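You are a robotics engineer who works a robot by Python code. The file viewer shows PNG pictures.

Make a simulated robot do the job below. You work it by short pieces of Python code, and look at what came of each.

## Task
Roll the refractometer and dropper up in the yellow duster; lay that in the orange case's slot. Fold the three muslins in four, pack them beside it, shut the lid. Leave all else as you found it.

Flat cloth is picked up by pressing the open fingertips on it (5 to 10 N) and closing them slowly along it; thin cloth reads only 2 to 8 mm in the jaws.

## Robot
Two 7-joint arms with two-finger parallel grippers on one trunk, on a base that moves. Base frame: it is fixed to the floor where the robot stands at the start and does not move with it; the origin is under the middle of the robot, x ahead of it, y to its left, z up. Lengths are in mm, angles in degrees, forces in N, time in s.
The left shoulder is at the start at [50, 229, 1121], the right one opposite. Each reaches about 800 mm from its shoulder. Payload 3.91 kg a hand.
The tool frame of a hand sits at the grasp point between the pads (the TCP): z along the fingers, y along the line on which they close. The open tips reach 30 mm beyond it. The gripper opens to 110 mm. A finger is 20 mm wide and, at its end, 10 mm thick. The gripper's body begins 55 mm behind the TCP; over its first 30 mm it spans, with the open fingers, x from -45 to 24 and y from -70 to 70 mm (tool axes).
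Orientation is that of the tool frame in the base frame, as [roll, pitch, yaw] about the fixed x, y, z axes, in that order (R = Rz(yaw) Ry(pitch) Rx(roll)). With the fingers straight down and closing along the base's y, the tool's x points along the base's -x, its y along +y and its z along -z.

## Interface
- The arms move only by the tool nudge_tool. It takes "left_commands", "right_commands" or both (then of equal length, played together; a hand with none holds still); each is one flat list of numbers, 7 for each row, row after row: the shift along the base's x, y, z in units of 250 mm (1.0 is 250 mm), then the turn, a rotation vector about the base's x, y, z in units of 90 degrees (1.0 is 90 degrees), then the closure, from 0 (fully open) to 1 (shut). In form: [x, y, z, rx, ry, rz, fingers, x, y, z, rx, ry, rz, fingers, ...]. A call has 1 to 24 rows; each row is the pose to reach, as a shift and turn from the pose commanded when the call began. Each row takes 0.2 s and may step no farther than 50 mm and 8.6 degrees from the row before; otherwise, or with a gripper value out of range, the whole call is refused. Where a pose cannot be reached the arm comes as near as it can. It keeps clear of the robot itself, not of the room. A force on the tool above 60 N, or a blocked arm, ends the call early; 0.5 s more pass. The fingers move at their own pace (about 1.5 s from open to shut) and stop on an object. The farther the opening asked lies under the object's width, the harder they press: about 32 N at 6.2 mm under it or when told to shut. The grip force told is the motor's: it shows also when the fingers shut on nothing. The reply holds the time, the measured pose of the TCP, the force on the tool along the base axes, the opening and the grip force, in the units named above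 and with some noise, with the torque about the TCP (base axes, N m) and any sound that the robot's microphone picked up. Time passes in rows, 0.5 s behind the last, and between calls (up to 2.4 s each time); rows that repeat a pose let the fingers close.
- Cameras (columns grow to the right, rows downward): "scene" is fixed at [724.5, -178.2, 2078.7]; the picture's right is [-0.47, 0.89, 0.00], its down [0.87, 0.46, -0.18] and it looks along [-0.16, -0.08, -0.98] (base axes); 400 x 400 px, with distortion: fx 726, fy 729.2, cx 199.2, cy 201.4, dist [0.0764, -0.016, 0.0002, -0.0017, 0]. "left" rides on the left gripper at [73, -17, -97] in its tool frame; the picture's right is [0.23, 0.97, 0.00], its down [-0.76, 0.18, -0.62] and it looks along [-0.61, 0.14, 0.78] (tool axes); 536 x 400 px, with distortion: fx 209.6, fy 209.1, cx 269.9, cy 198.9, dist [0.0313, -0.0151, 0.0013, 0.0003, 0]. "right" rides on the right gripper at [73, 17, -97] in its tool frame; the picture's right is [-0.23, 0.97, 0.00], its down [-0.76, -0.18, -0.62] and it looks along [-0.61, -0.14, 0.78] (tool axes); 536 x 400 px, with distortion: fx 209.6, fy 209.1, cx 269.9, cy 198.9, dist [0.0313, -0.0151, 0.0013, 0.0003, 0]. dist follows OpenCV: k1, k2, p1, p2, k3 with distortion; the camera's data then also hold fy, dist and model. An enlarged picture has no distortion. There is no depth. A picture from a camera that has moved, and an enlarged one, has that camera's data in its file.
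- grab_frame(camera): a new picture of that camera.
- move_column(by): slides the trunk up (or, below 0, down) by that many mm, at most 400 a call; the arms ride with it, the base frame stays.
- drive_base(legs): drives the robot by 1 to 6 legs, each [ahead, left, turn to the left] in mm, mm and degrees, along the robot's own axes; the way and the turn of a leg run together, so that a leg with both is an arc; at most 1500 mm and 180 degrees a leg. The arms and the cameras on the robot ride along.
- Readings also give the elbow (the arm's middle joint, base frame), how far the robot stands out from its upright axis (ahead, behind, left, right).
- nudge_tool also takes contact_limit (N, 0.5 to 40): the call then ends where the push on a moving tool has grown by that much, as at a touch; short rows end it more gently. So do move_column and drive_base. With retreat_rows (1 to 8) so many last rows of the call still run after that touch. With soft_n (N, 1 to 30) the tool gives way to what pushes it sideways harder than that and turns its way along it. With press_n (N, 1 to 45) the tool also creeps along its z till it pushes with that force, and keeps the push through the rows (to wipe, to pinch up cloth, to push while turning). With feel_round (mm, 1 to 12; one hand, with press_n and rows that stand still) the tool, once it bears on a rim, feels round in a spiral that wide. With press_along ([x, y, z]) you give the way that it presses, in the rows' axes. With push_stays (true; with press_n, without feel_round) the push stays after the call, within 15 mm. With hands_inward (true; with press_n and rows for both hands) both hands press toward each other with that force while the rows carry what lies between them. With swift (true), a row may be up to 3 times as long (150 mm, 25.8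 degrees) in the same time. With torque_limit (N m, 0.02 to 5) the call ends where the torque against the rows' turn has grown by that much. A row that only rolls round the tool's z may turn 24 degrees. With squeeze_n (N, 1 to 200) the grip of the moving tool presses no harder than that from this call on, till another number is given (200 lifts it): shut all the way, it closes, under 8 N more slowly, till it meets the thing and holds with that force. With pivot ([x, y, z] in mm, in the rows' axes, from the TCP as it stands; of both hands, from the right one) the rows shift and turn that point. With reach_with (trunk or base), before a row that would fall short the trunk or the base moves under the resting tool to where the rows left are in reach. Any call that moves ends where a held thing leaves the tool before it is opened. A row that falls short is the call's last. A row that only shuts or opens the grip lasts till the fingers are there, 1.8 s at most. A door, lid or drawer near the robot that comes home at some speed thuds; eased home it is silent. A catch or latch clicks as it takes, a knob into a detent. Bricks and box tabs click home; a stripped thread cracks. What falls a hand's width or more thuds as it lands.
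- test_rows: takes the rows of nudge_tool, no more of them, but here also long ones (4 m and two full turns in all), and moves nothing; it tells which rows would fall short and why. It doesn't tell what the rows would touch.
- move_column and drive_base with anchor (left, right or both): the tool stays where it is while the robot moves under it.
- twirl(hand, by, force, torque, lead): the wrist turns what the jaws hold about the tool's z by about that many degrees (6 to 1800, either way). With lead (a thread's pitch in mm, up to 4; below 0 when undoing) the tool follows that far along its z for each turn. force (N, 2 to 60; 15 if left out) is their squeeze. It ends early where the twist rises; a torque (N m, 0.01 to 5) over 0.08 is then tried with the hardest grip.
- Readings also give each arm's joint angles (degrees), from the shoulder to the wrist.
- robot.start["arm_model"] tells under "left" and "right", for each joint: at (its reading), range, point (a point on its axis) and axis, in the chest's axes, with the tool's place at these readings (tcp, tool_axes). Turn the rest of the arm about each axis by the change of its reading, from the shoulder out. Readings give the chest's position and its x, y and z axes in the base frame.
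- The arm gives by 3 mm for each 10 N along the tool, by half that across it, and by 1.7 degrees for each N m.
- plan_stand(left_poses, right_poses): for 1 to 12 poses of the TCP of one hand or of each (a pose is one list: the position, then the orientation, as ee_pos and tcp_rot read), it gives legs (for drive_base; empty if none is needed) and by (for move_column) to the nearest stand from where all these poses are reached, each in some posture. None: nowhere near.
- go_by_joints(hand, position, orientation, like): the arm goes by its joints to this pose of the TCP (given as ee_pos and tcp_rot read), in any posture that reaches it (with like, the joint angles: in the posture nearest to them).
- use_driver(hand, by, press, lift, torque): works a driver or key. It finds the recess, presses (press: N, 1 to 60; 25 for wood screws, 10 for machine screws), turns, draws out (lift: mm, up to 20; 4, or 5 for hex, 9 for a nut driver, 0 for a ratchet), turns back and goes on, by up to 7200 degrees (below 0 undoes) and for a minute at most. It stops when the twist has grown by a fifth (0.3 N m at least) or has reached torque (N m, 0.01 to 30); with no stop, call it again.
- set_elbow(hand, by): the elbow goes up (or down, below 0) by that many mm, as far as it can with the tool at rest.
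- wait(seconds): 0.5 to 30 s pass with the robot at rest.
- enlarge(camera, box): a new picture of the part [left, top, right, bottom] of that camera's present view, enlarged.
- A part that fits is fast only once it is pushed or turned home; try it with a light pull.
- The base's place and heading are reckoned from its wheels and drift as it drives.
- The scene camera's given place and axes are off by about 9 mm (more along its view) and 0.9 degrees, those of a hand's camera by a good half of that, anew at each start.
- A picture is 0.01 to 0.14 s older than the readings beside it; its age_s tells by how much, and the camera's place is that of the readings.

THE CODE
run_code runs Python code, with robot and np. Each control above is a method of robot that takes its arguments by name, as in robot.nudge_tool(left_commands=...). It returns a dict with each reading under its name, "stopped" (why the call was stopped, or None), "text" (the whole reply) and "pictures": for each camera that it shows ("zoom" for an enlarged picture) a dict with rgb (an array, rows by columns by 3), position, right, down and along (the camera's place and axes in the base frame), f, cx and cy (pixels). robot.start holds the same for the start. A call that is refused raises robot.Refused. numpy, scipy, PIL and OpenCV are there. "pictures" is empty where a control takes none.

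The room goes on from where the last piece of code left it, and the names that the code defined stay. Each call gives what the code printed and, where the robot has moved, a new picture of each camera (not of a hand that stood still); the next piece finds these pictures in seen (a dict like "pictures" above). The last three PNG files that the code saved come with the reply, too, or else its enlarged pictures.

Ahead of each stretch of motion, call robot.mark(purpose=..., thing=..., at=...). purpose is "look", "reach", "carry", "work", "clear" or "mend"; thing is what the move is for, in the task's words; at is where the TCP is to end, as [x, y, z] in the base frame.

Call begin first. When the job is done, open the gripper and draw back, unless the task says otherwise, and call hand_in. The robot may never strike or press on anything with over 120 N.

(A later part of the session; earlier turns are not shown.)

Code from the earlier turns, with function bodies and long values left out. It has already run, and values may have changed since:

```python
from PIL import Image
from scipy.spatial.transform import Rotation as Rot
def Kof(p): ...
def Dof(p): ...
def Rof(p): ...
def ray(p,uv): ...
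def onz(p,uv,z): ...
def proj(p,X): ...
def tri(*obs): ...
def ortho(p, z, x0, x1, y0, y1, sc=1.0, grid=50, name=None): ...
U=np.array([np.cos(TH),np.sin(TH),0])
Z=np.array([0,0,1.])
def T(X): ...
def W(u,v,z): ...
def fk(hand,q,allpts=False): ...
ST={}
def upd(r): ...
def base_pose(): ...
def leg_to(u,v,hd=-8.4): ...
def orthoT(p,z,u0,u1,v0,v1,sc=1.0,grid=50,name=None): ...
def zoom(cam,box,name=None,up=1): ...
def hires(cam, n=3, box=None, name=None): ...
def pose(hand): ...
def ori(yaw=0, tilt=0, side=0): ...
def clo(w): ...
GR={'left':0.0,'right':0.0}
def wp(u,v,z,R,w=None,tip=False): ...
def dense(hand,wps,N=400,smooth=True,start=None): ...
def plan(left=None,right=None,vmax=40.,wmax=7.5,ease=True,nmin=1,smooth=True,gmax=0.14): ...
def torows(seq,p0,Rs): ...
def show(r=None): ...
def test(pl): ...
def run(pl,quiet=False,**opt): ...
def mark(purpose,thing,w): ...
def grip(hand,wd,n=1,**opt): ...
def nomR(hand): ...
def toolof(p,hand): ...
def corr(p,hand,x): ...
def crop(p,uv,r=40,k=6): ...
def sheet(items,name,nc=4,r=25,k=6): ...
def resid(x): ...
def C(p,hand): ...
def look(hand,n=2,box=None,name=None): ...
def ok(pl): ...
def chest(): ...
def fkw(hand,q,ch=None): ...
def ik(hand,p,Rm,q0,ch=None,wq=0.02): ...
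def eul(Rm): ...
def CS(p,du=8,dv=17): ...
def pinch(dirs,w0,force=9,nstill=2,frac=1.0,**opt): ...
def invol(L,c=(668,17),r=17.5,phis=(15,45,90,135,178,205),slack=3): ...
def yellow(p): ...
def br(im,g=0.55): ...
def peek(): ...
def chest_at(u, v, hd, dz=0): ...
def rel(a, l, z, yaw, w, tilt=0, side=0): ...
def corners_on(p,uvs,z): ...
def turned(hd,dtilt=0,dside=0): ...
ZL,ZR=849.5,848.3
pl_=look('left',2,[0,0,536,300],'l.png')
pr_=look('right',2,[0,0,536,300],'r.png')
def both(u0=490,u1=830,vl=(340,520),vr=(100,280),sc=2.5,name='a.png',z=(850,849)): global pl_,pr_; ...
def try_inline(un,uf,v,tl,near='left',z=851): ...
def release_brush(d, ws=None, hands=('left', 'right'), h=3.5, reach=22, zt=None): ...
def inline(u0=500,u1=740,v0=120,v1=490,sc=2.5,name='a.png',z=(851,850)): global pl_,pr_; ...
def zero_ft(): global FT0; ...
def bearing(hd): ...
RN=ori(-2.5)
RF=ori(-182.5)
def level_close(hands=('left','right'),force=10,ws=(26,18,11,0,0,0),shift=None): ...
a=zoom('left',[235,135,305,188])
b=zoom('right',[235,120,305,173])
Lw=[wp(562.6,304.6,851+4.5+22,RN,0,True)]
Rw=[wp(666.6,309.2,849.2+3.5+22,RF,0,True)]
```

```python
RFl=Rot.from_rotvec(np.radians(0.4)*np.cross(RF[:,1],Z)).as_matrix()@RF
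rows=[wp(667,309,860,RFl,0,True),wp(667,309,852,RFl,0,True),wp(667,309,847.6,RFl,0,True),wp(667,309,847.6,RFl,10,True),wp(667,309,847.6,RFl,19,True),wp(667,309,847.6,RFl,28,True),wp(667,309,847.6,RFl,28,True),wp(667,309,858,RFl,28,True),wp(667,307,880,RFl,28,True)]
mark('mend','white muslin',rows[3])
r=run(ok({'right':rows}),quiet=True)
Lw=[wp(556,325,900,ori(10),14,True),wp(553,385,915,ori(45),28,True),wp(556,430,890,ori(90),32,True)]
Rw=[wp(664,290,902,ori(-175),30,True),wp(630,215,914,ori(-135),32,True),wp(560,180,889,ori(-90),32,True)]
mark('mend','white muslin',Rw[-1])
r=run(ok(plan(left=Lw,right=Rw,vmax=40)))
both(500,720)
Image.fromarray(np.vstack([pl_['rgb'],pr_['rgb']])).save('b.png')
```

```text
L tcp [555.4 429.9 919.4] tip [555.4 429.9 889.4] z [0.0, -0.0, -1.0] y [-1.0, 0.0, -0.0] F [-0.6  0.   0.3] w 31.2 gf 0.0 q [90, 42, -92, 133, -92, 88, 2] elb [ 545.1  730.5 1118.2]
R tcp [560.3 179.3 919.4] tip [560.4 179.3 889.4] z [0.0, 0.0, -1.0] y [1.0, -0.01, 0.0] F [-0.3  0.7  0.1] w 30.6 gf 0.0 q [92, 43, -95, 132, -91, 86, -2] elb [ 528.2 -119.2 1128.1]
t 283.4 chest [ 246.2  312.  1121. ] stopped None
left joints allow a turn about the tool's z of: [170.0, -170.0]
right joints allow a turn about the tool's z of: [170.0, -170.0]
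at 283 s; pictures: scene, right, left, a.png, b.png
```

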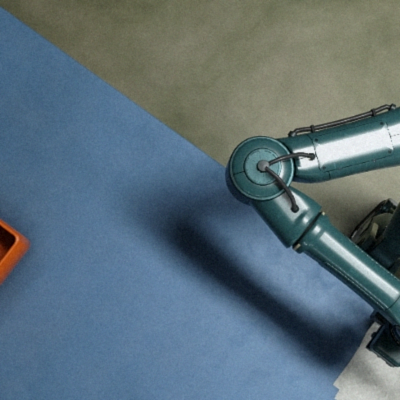

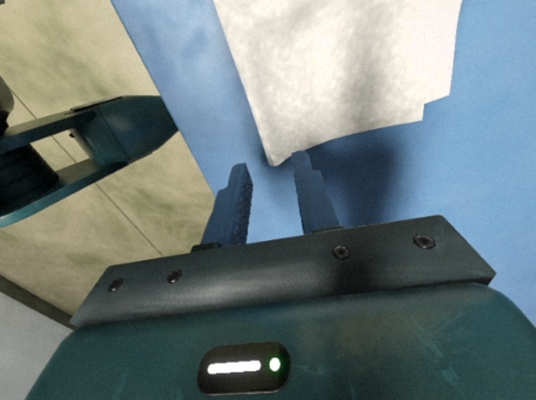

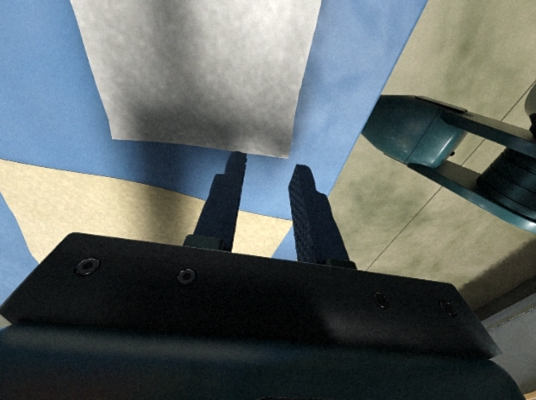

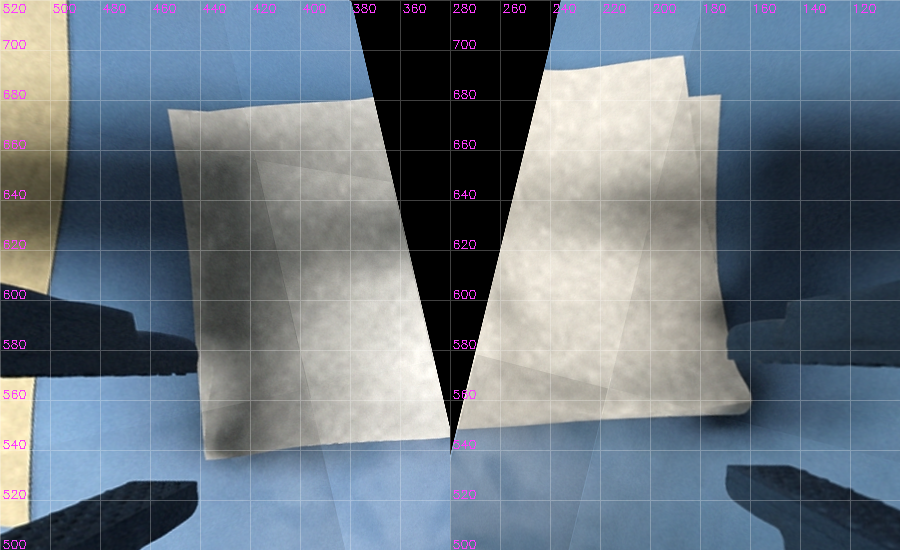

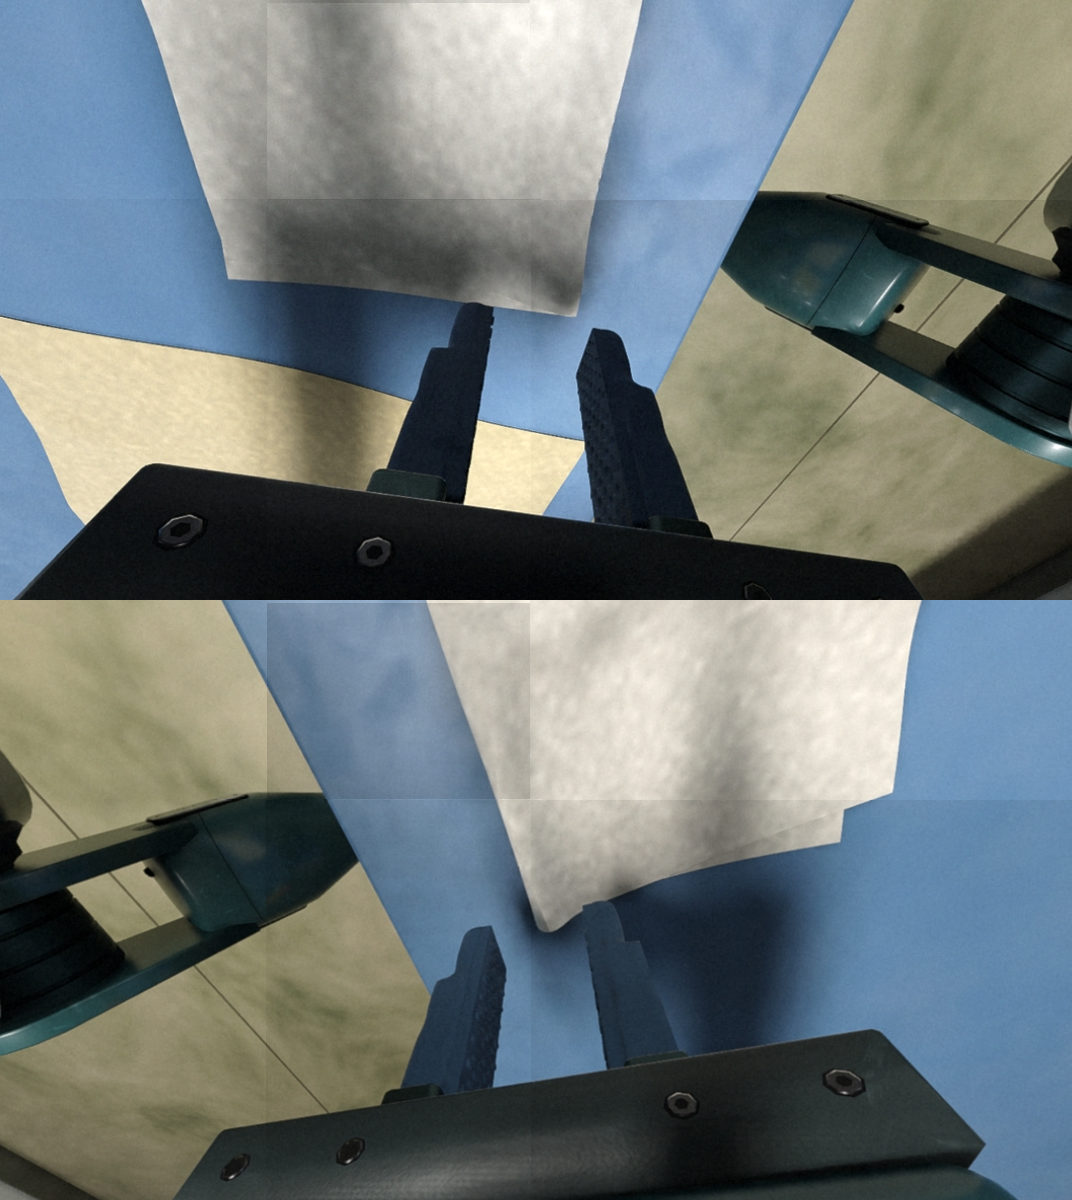

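```python
RL=ori(93);RR=ori(-87)
Lw=[wp(544,426,868,RL,None,True),wp(544,426,849,RL,None,True)]
Rw=[wp(566.5,185,867,RR,None,True),wp(566.5,185,847.5,RR,None,True)]
pl=ok(plan(left=Lw,right=Rw,vmax=14))
for k,du in(('left',14),('right',0)):
    e=pl[k][-1]
    pl[k]+=[e]+[(e[0]+U*du*f,e[1],clo(w)) for f,w in((0.28,23),(0.55,16),(0.8,9),(1,0),(1,0),(1,0))]
mark('mend','white muslin',pl['right'][-1])
r=run(pl)
both(500,720); 
a=zoom('left',[215,100,325,182]); b=zoom('right',[215,100,325,182])
Image.fromarray(br(np.hstack([a['rgb'],b['rgb']]),0.7)).resize((1500,560),Image.LANCZOS).save('b.png')
```

```text
L tcp [557.7 426.1 882.4] tip [557.6 426.  852.4] z [-0.01, -0.0, -1.0] y [-1.0, -0.05, 0.01] F [-2.1  0.1  8. ] w 5.1 gf 22.7 q [85, 41, -96, 131, -99, 86, 4] elb [ 547.6  726.8 1096.9]
R tcp [566.3 186.  879.9] tip [566.5 185.9 849.9] z [0.01, -0.0, -1.0] y [1.0, 0.06, 0.01] F [ 0.1 -0.1  8.7] w 8.1 gf 5.2 q [87, 41, -98, 129, -98, 84, -5] elb [ 535.8 -109.9 1105.9]
t 285.9 chest [ 245.4  312.1 1121. ] stopped None
left_mean force: [-2.04, 0.24, 8.05]
right_mean force: [0.01, -0.03, 8.87]
left joints allow a turn about the tool's z of: [170.0, -170.0]
right joints allow a turn about the tool's z of: [180.0, -160.0]
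at 286 s; pictures: scene, right, left, a.png, b.png
```

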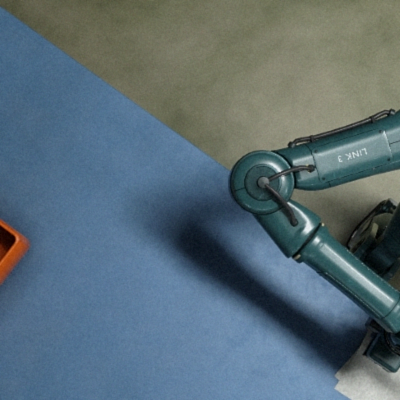

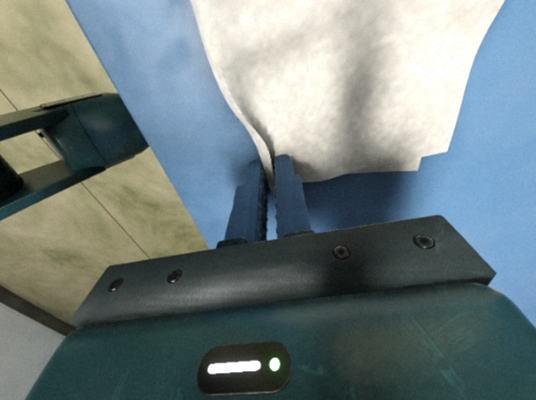

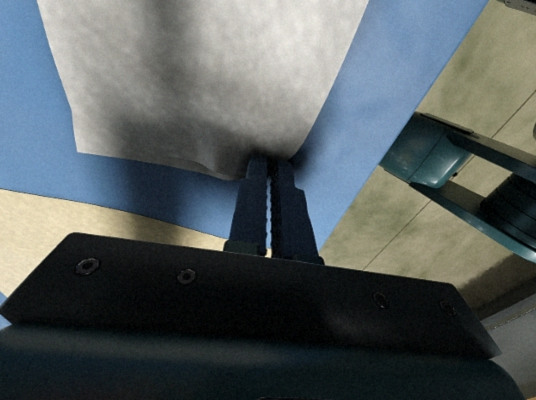

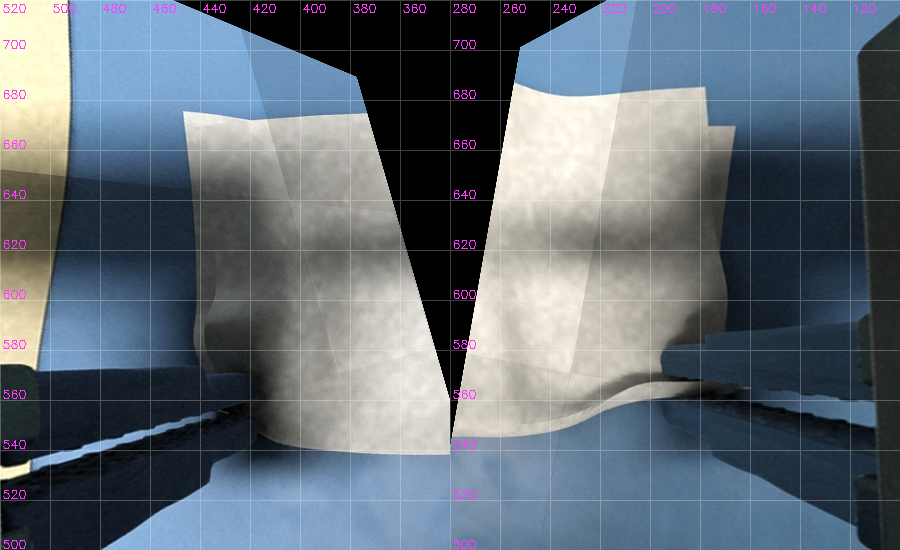

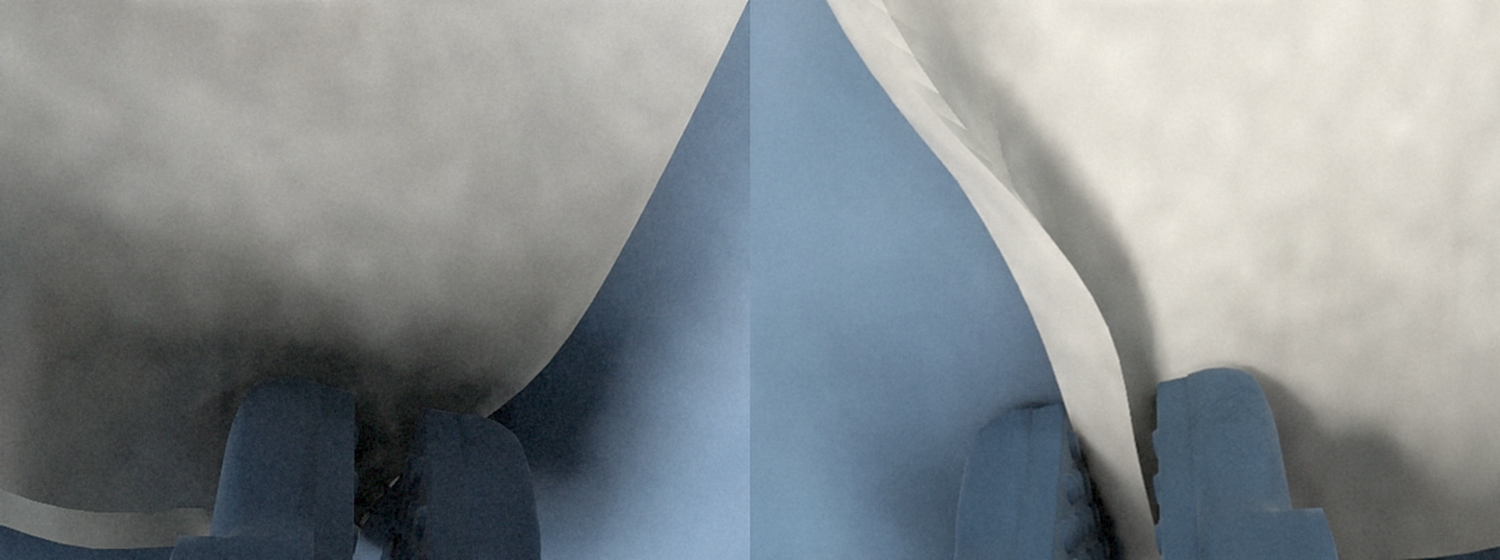

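```python
Lw=[wp(558,427,ZL+20,RL,0,True),wp(560,429,ZL+60,RL,0,True)]
Rw=[wp(566,185,ZR+19,RR,0,True),wp(566,183,ZR+58,RR,0,True)]
mark('mend','white muslin',Rw[-1])
r=run(ok(plan(left=Lw,right=Rw,vmax=14)))
both(500,720); Image.fromarray(np.vstack([pl_['rgb'],pr_['rgb']])).save('b.png')
```

```text
L tcp [560.6 429.  936.8] tip [560.7 429.1 906.8] z [0.0, 0.0, -1.0] y [-1.0, -0.05, -0.0] F [-0.3 -0.1  0. ] w 1.8 gf 11.4 q [91, 42, -89, 132, -89, 90, 4] elb [ 546.1  729.5 1124. ]
R tcp [566.2 182.8 934. ] tip [565.9 182.8 904. ] z [-0.01, 0.0, -1.0] y [1.0, 0.05, -0.01] F [-0.1  0.2  0. ] w 2.1 gf 25.8 q [93, 42, -92, 130, -88, 88, -6] elb [ 531.5 -115.6 1131.9]
t 287.6 chest [ 246.2  312.  1120.9] stopped None
left joints allow a turn about the tool's z of: [170.0, -160.0]
right joints allow a turn about the tool's z of: [180.0, -160.0]
at 288 s; pictures: scene, right, left, a.png, b.png
```

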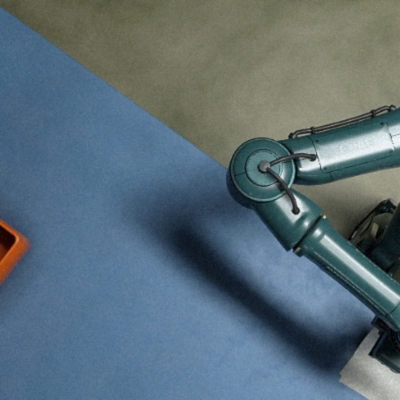

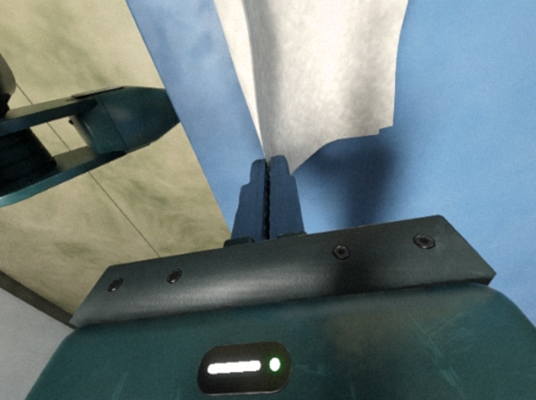

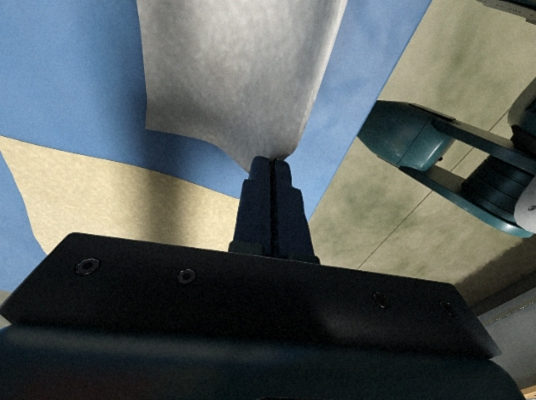

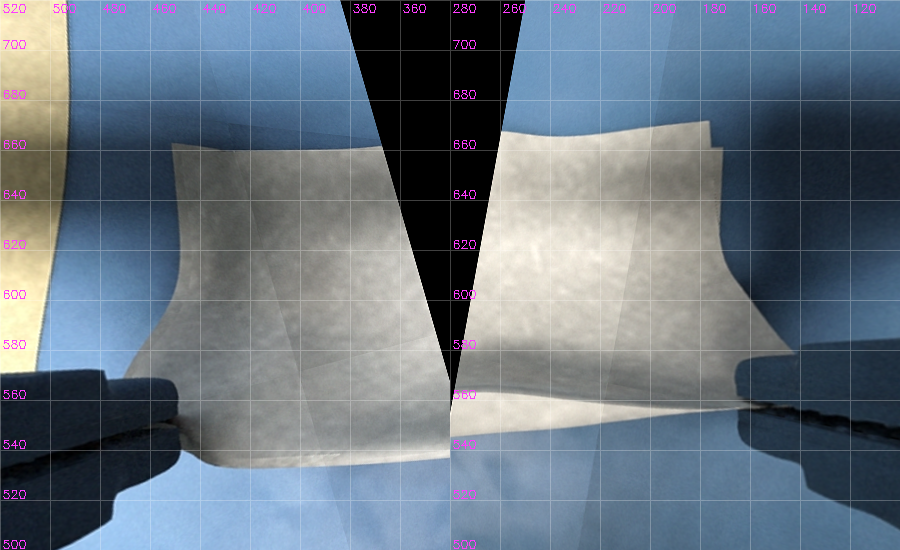

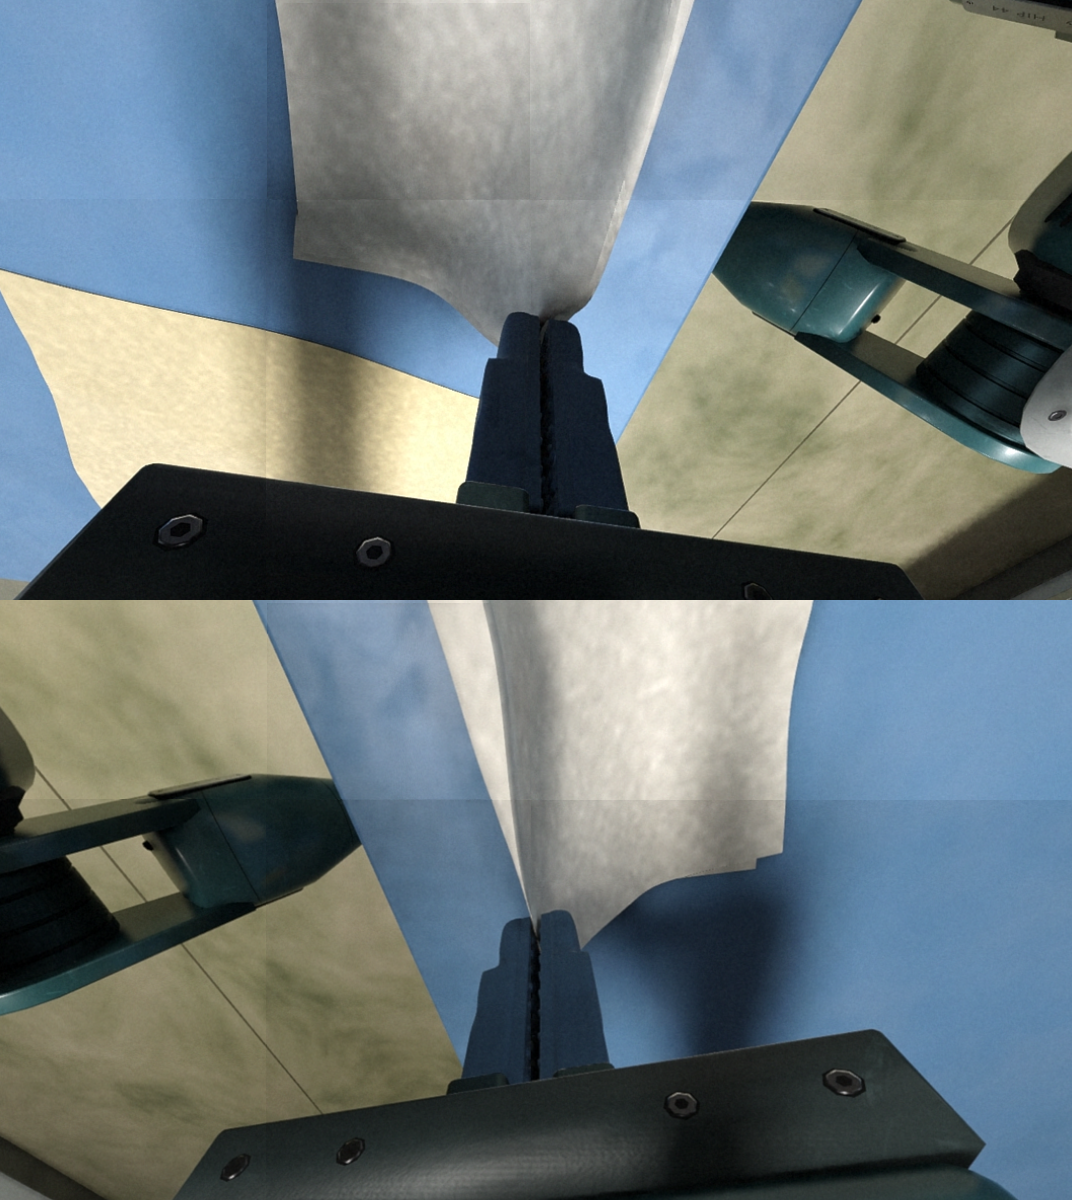

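```python
Lw=[wp(560,430,ZL+110,RL,0,True),wp(560,430,ZL+150,RL,0,True)]
Rw=[wp(562,183,ZR+109,RR,0,True),wp(560,183,ZR+149,RR,0,True)]
mark('mend','white muslin',Rw[-1])
r=run(ok(plan(left=Lw,right=Rw,vmax=24)))
both(500,720); Image.fromarray(np.vstack([pl_['rgb'],pr_['rgb']])).save('b.png')
```

```text
L tcp [ 560.   430.1 1029.5] tip [560.  430.2 999.5] z [0.0, 0.0, -1.0] y [-1.0, -0.05, -0.0] F [-0.3 -0.   0. ] w 1.8 gf 11.5 q [102, 42, -81, 129, -72, 98, 3] elb [ 542.7  727.  1175. ]
R tcp [ 559.7  182.8 1027.5] tip [559.7 182.9 997.5] z [0.0, 0.0, -1.0] y [1.0, 0.05, 0.0] F [0.1 0.3 0.1] w 2.1 gf 25.9 q [104, 42, -83, 128, -72, 96, -6] elb [ 525.1 -113.4 1180.9]
t 289.2 chest [ 246.4  312.  1119.9] stopped None
left joints allow a turn about the tool's z of: [180.0, -200.0]
right joints allow a turn about the tool's z of: [210.0, -170.0]
at 290 s; pictures: scene, right, left, a.png, b.png
```

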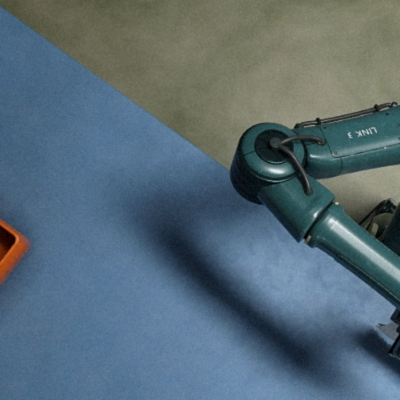

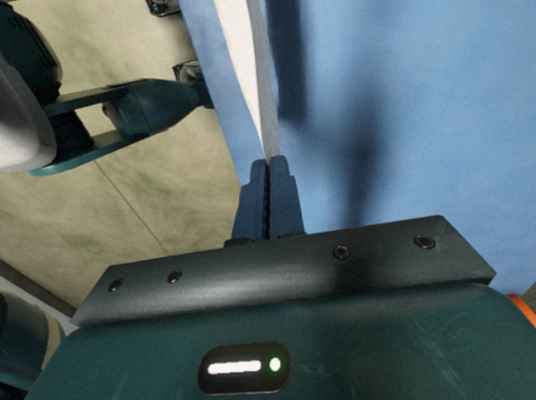

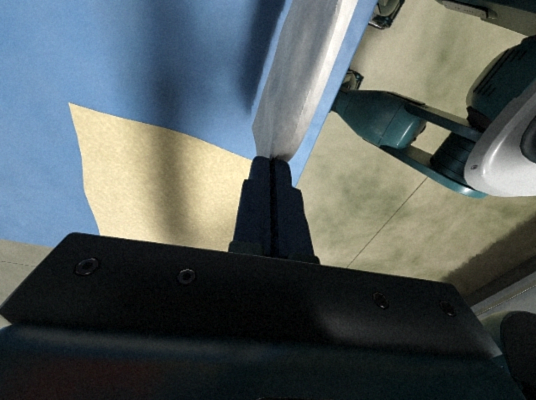

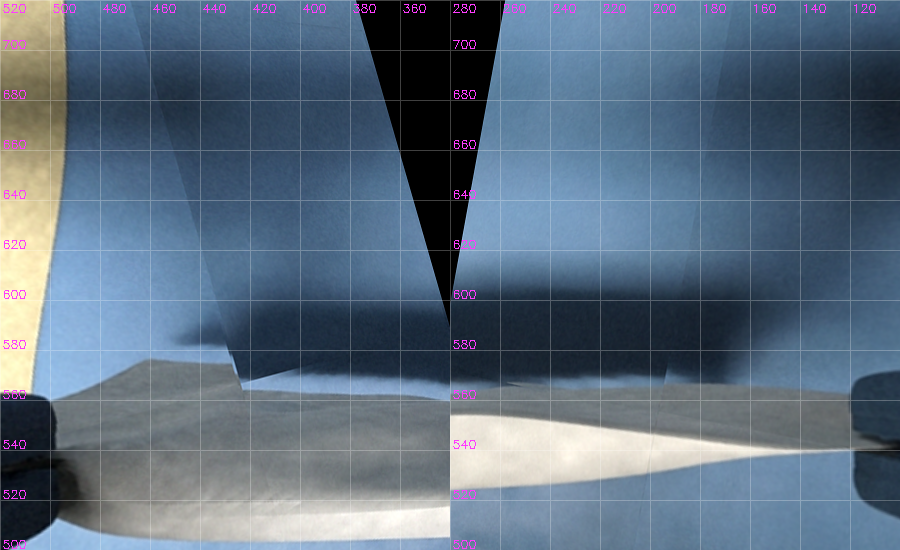

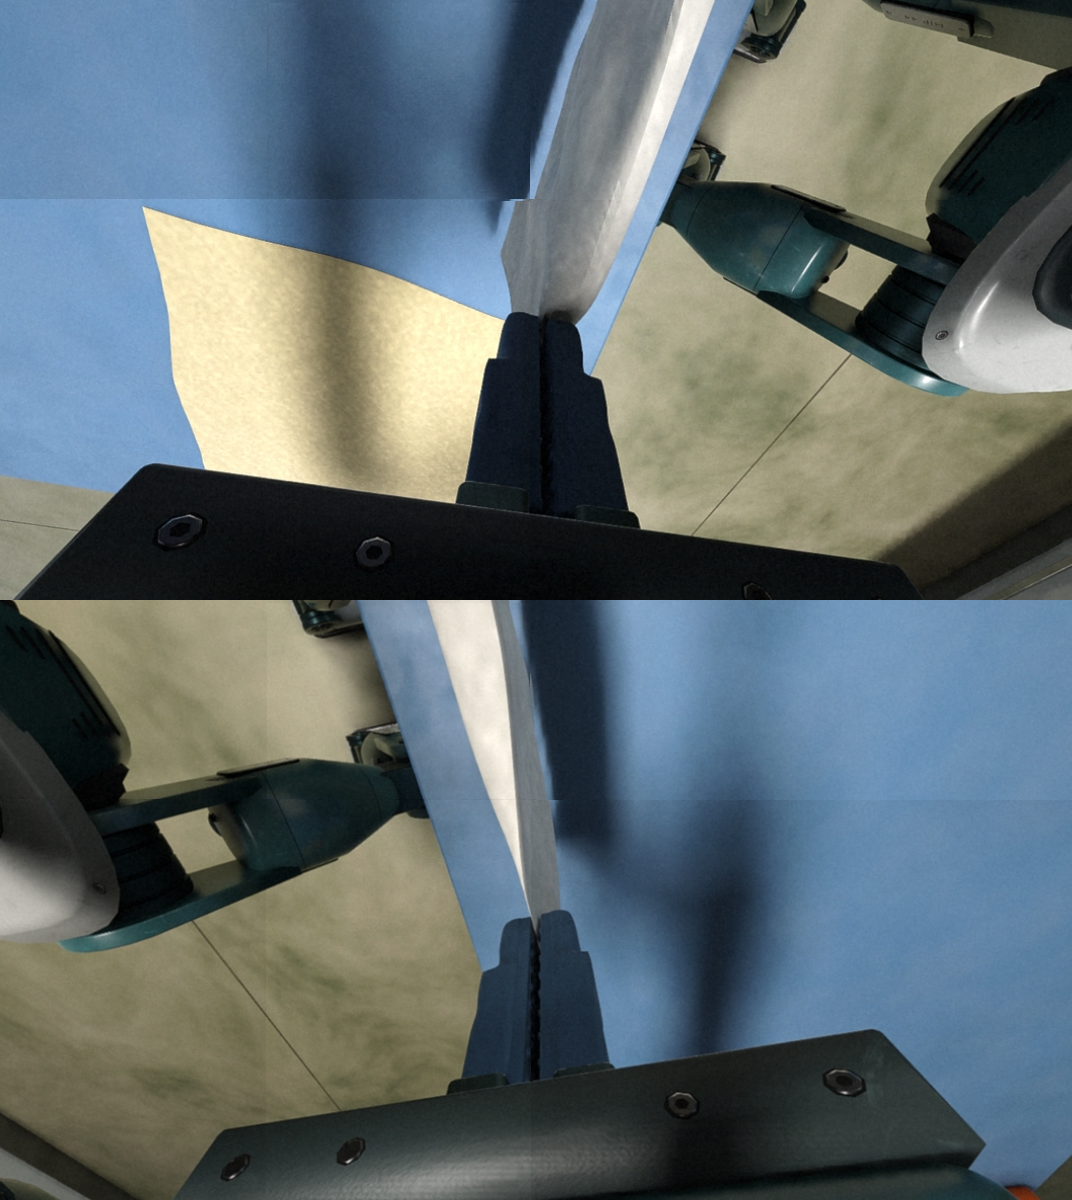

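```python
path=[(582,128),(612,108),(647,74),(680,38),(703,13),(712,7)]
Lw=[wp(u,430,ZL+h,RL,0,True) for u,h in path]
Rw=[wp(u,183,ZR+h,RR,0,True) for u,h in path]
mark('mend','white muslin',Rw[-1])
r=run(ok(plan(left=Lw,right=Rw,vmax=20)))
both(540,780); Image.fromarray(np.vstack([pl_['rgb'],pr_['rgb']])).save('b.png')
```

```text
L tcp [712.2 429.3 888.9] tip [712.3 429.2 858.9] z [0.0, -0.0, -1.0] y [-1.0, -0.05, -0.0] F [-1.7 -0.8  7. ] w 2.1 gf 12.5 q [86, 34, -92, 98, -94, 86, -22] elb [ 568.8  693.5 1100. ]
R tcp [712.2 182.6 886.2] tip [712.2 182.6 856.2] z [0.0, 0.0, -1.0] y [1.0, 0.05, 0.0] F [-0.2  0.5  3.4] w 2.1 gf 26.9 q [88, 33, -95, 97, -93, 84, -30] elb [ 560.   -75.  1108.1]
t 293.2 chest [ 245.5  312.  1121.2] stopped None
left joints allow a turn about the tool's z of: [150.0, -190.0]
right joints allow a turn about the tool's z of: [200.0, -140.0]
at 293 s; pictures: scene, right, left, a.png, b.png
```

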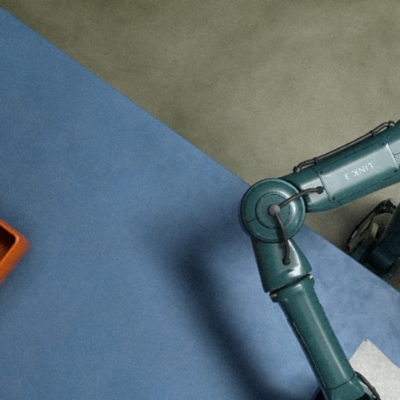

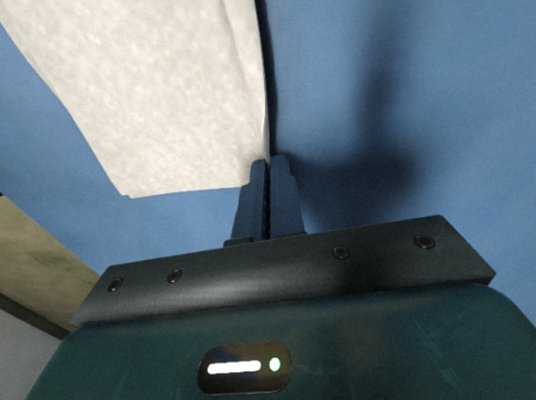

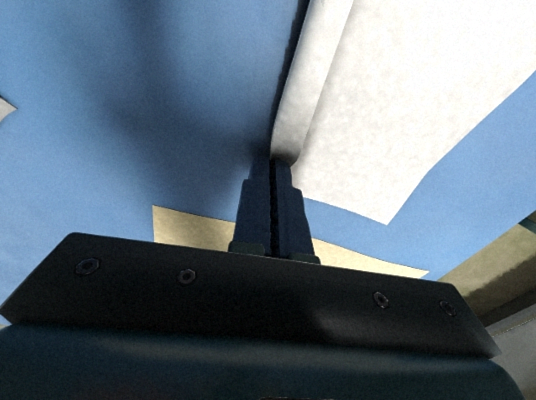

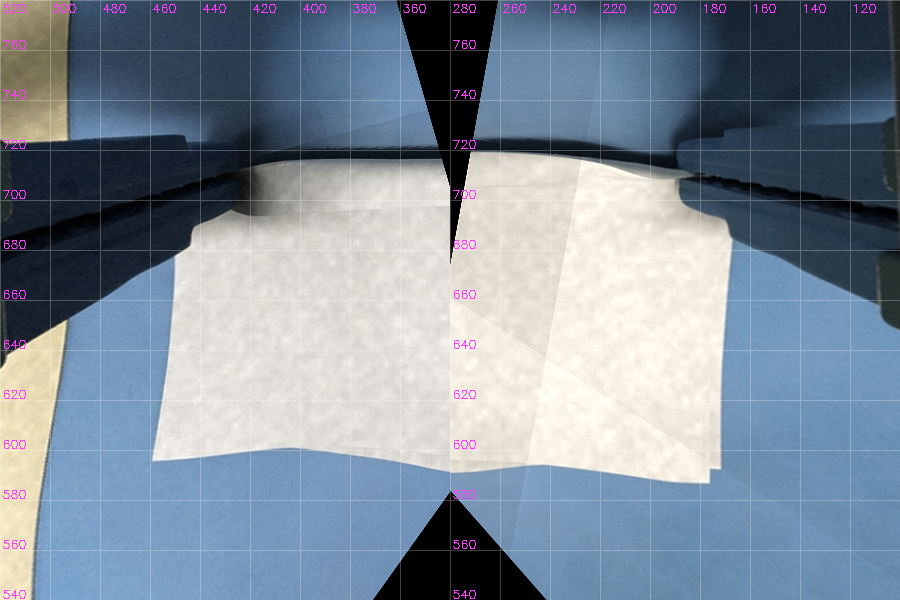

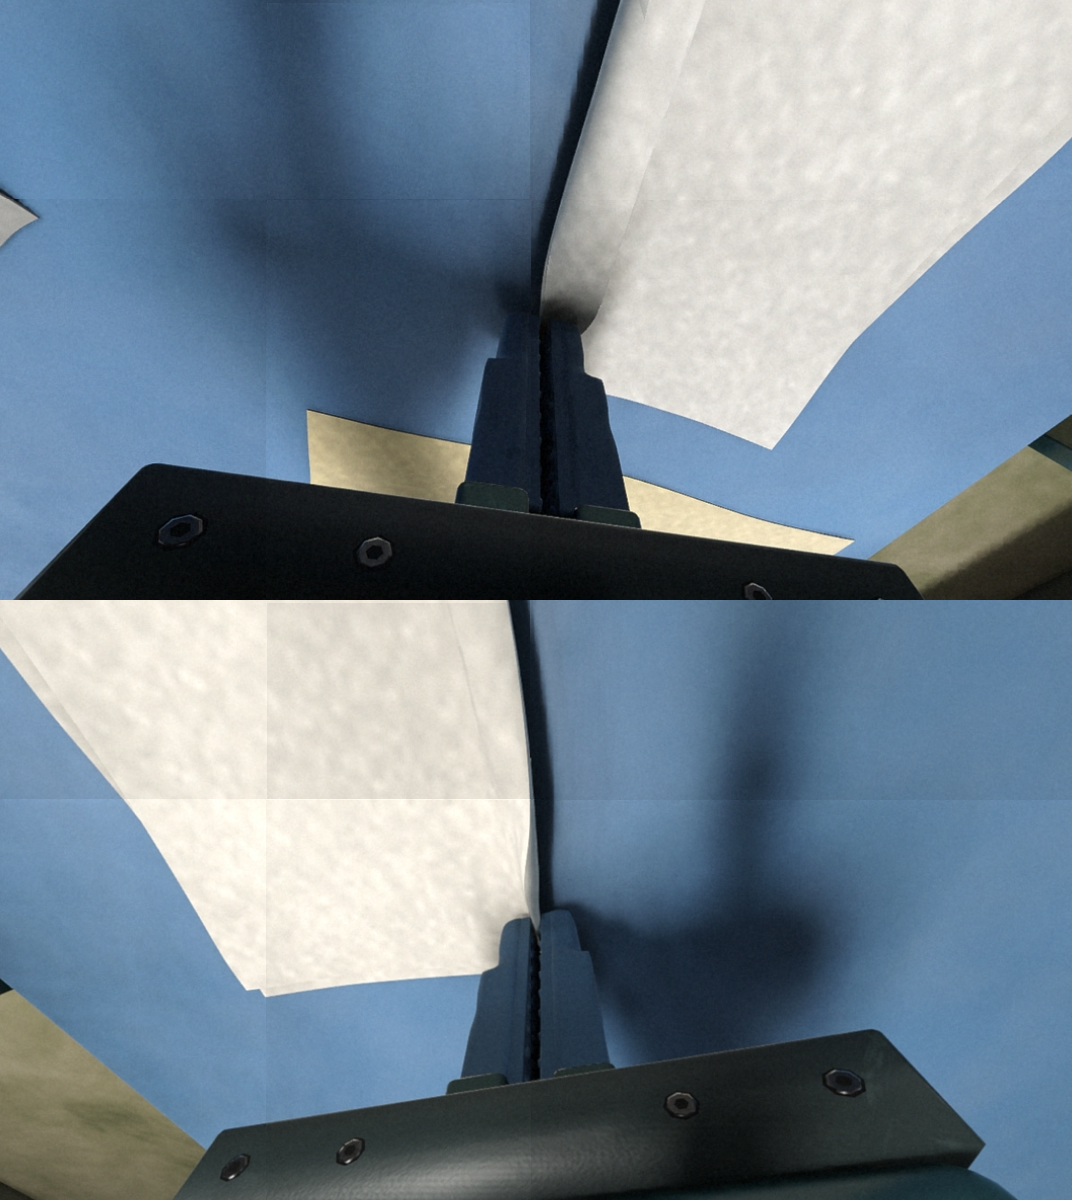

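```python
pl={}
for hd,z0 in(('left',ZL),('right',ZR)):
    p,Rm=pose(hd); off=ST[hd+'_force'][2]/2.4
    pl[hd]=[(p+Z*(off+1),Rm,clo(8)),(p+Z*(off+2)+U*4,Rm,clo(18)),(p+Z*(off+2)+U*12,Rm,clo(18)),(p+Z*(off+4)+U*22,Rm,clo(18)),(p+Z*(off+16)+U*26,Rm,clo(20)),(p+Z*(off+36)+U*20,Rm,clo(24))]
mark('clear','white muslin',pl['right'][-1])
r=run(ok(pl))
both(540,780); Image.fromarray(np.vstack([pl_['rgb'],pr_['rgb']])).save('b.png')
```

```text
L tcp [732.1 430.5 925.5] tip [732.1 430.4 895.5] z [0.0, -0.0, -1.0] y [-1.0, -0.06, 0.0] F [-0.3 -0.   0.1] w 24.0 gf 0.0 q [90, 33, -91, 94, -90, 89, -25] elb [ 573.8  686.1 1119.9]
R tcp [732.3 182.8 922.6] tip [732.3 182.8 892.6] z [-0.0, -0.0, -1.0] y [1.0, 0.05, -0.0] F [-0.3  0.2  0. ] w 24.3 gf 0.2 q [91, 31, -92, 92, -89, 88, -33] elb [ 564.9  -66.  1124. ]
t 295.0 chest [ 246.2  312.2 1120.2] stopped None
left joints allow a turn about the tool's z of: [140.0, -190.0]
right joints allow a turn about the tool's z of: [200.0, -130.0]
at 295 s; pictures: scene, right, left, a.png, b.png
```

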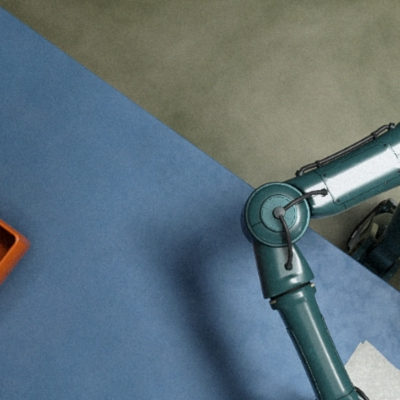

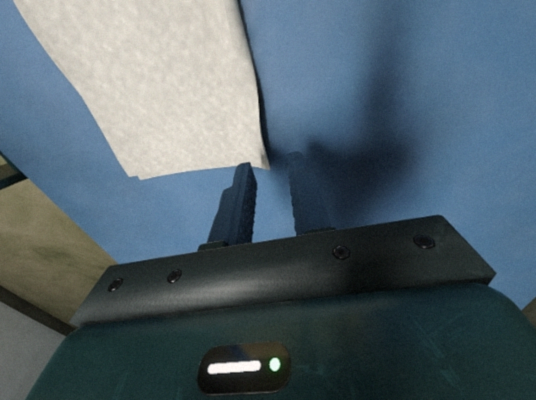

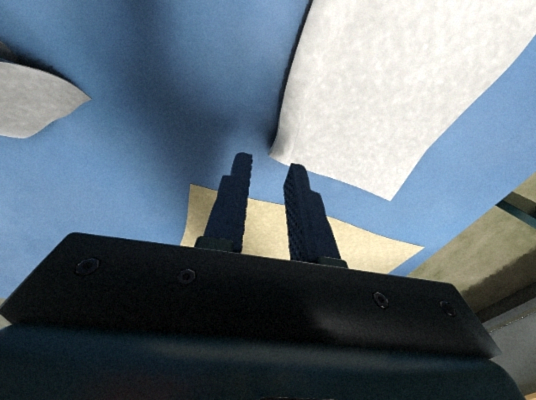

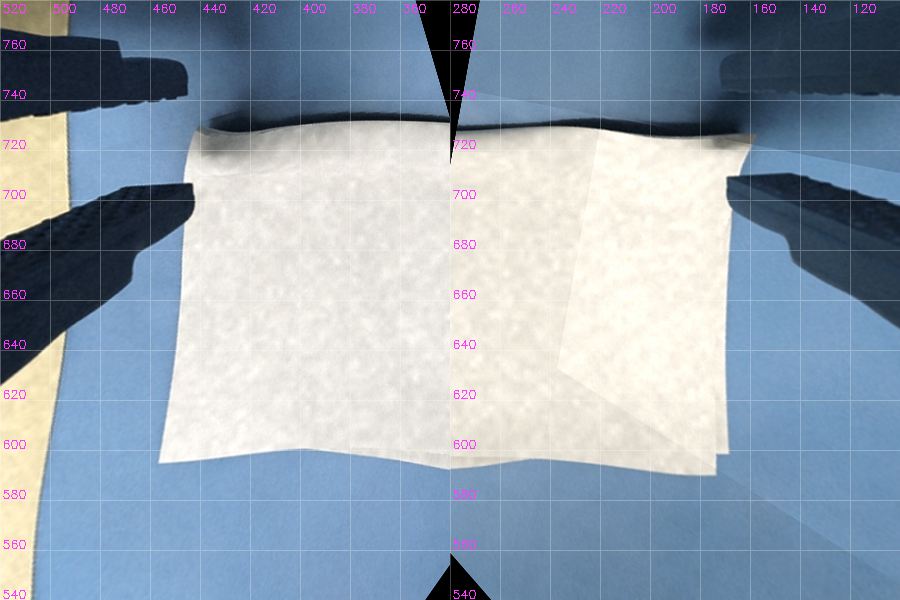

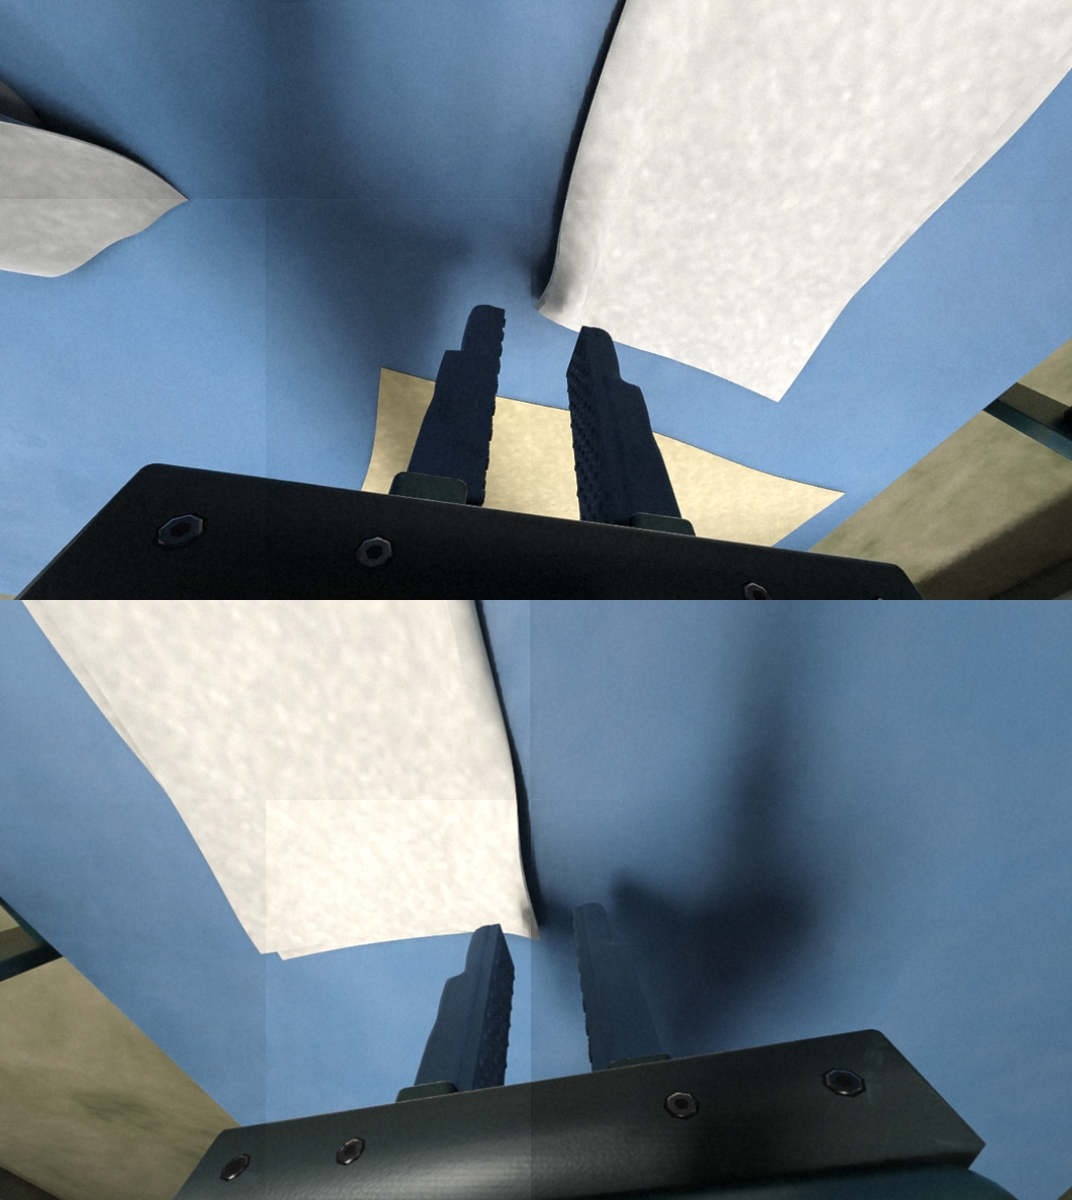

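```python
RN=ori(-2,5);RF=ori(-90)
Lw=[wp(670,420,910,ori(60,2),36,True),wp(615,360,910,ori(20,4),50,True),wp(603,314,886,RN,54,True)]
Rw=[wp(730,205,900,ori(-88),26,True),wp(728,260,900,RF,30,True),wp(724,315,886,RF,30,True)]
pl=ok(plan(left=Lw,right=Rw,vmax=40))
mark('reach','white muslin',wp(603,314,851,RN,54,True))
r=run(pl)
inline(560,770,130,490)
Image.fromarray(np.vstack([pl_['rgb'],pr_['rgb']])).save('b.png')
```

```text
L tcp [600.2 313.7 915.6] tip [602.9 313.8 885.7] z [0.09, 0.0, -1.0] y [0.03, 1.0, 0.01] F [-0.2 -0.1  0.1] w 52.5 gf 0.0 q [90, 18, -93, 115, -97, 88, -84] elb [ 601.9  612.5 1117.9]
R tcp [723.1 315.2 915.7] tip [723.2 315.2 885.7] z [0.0, -0.0, -1.0] y [1.0, -0.0, 0.0] F [-0.1  0.1  0.1] w 30.3 gf 0.1 q [90, 10, -93, 81, -89, 87, -20] elb [ 600.2   42.2 1122. ]
t 298.3 chest [ 246.1  312.2 1121.1] stopped None
left joints allow a turn about the tool's z of: [80.0, -260.0]
right joints allow a turn about the tool's z of: [190.0, -150.0]
at 298 s; pictures: scene, right, left, a.png, b.png
```

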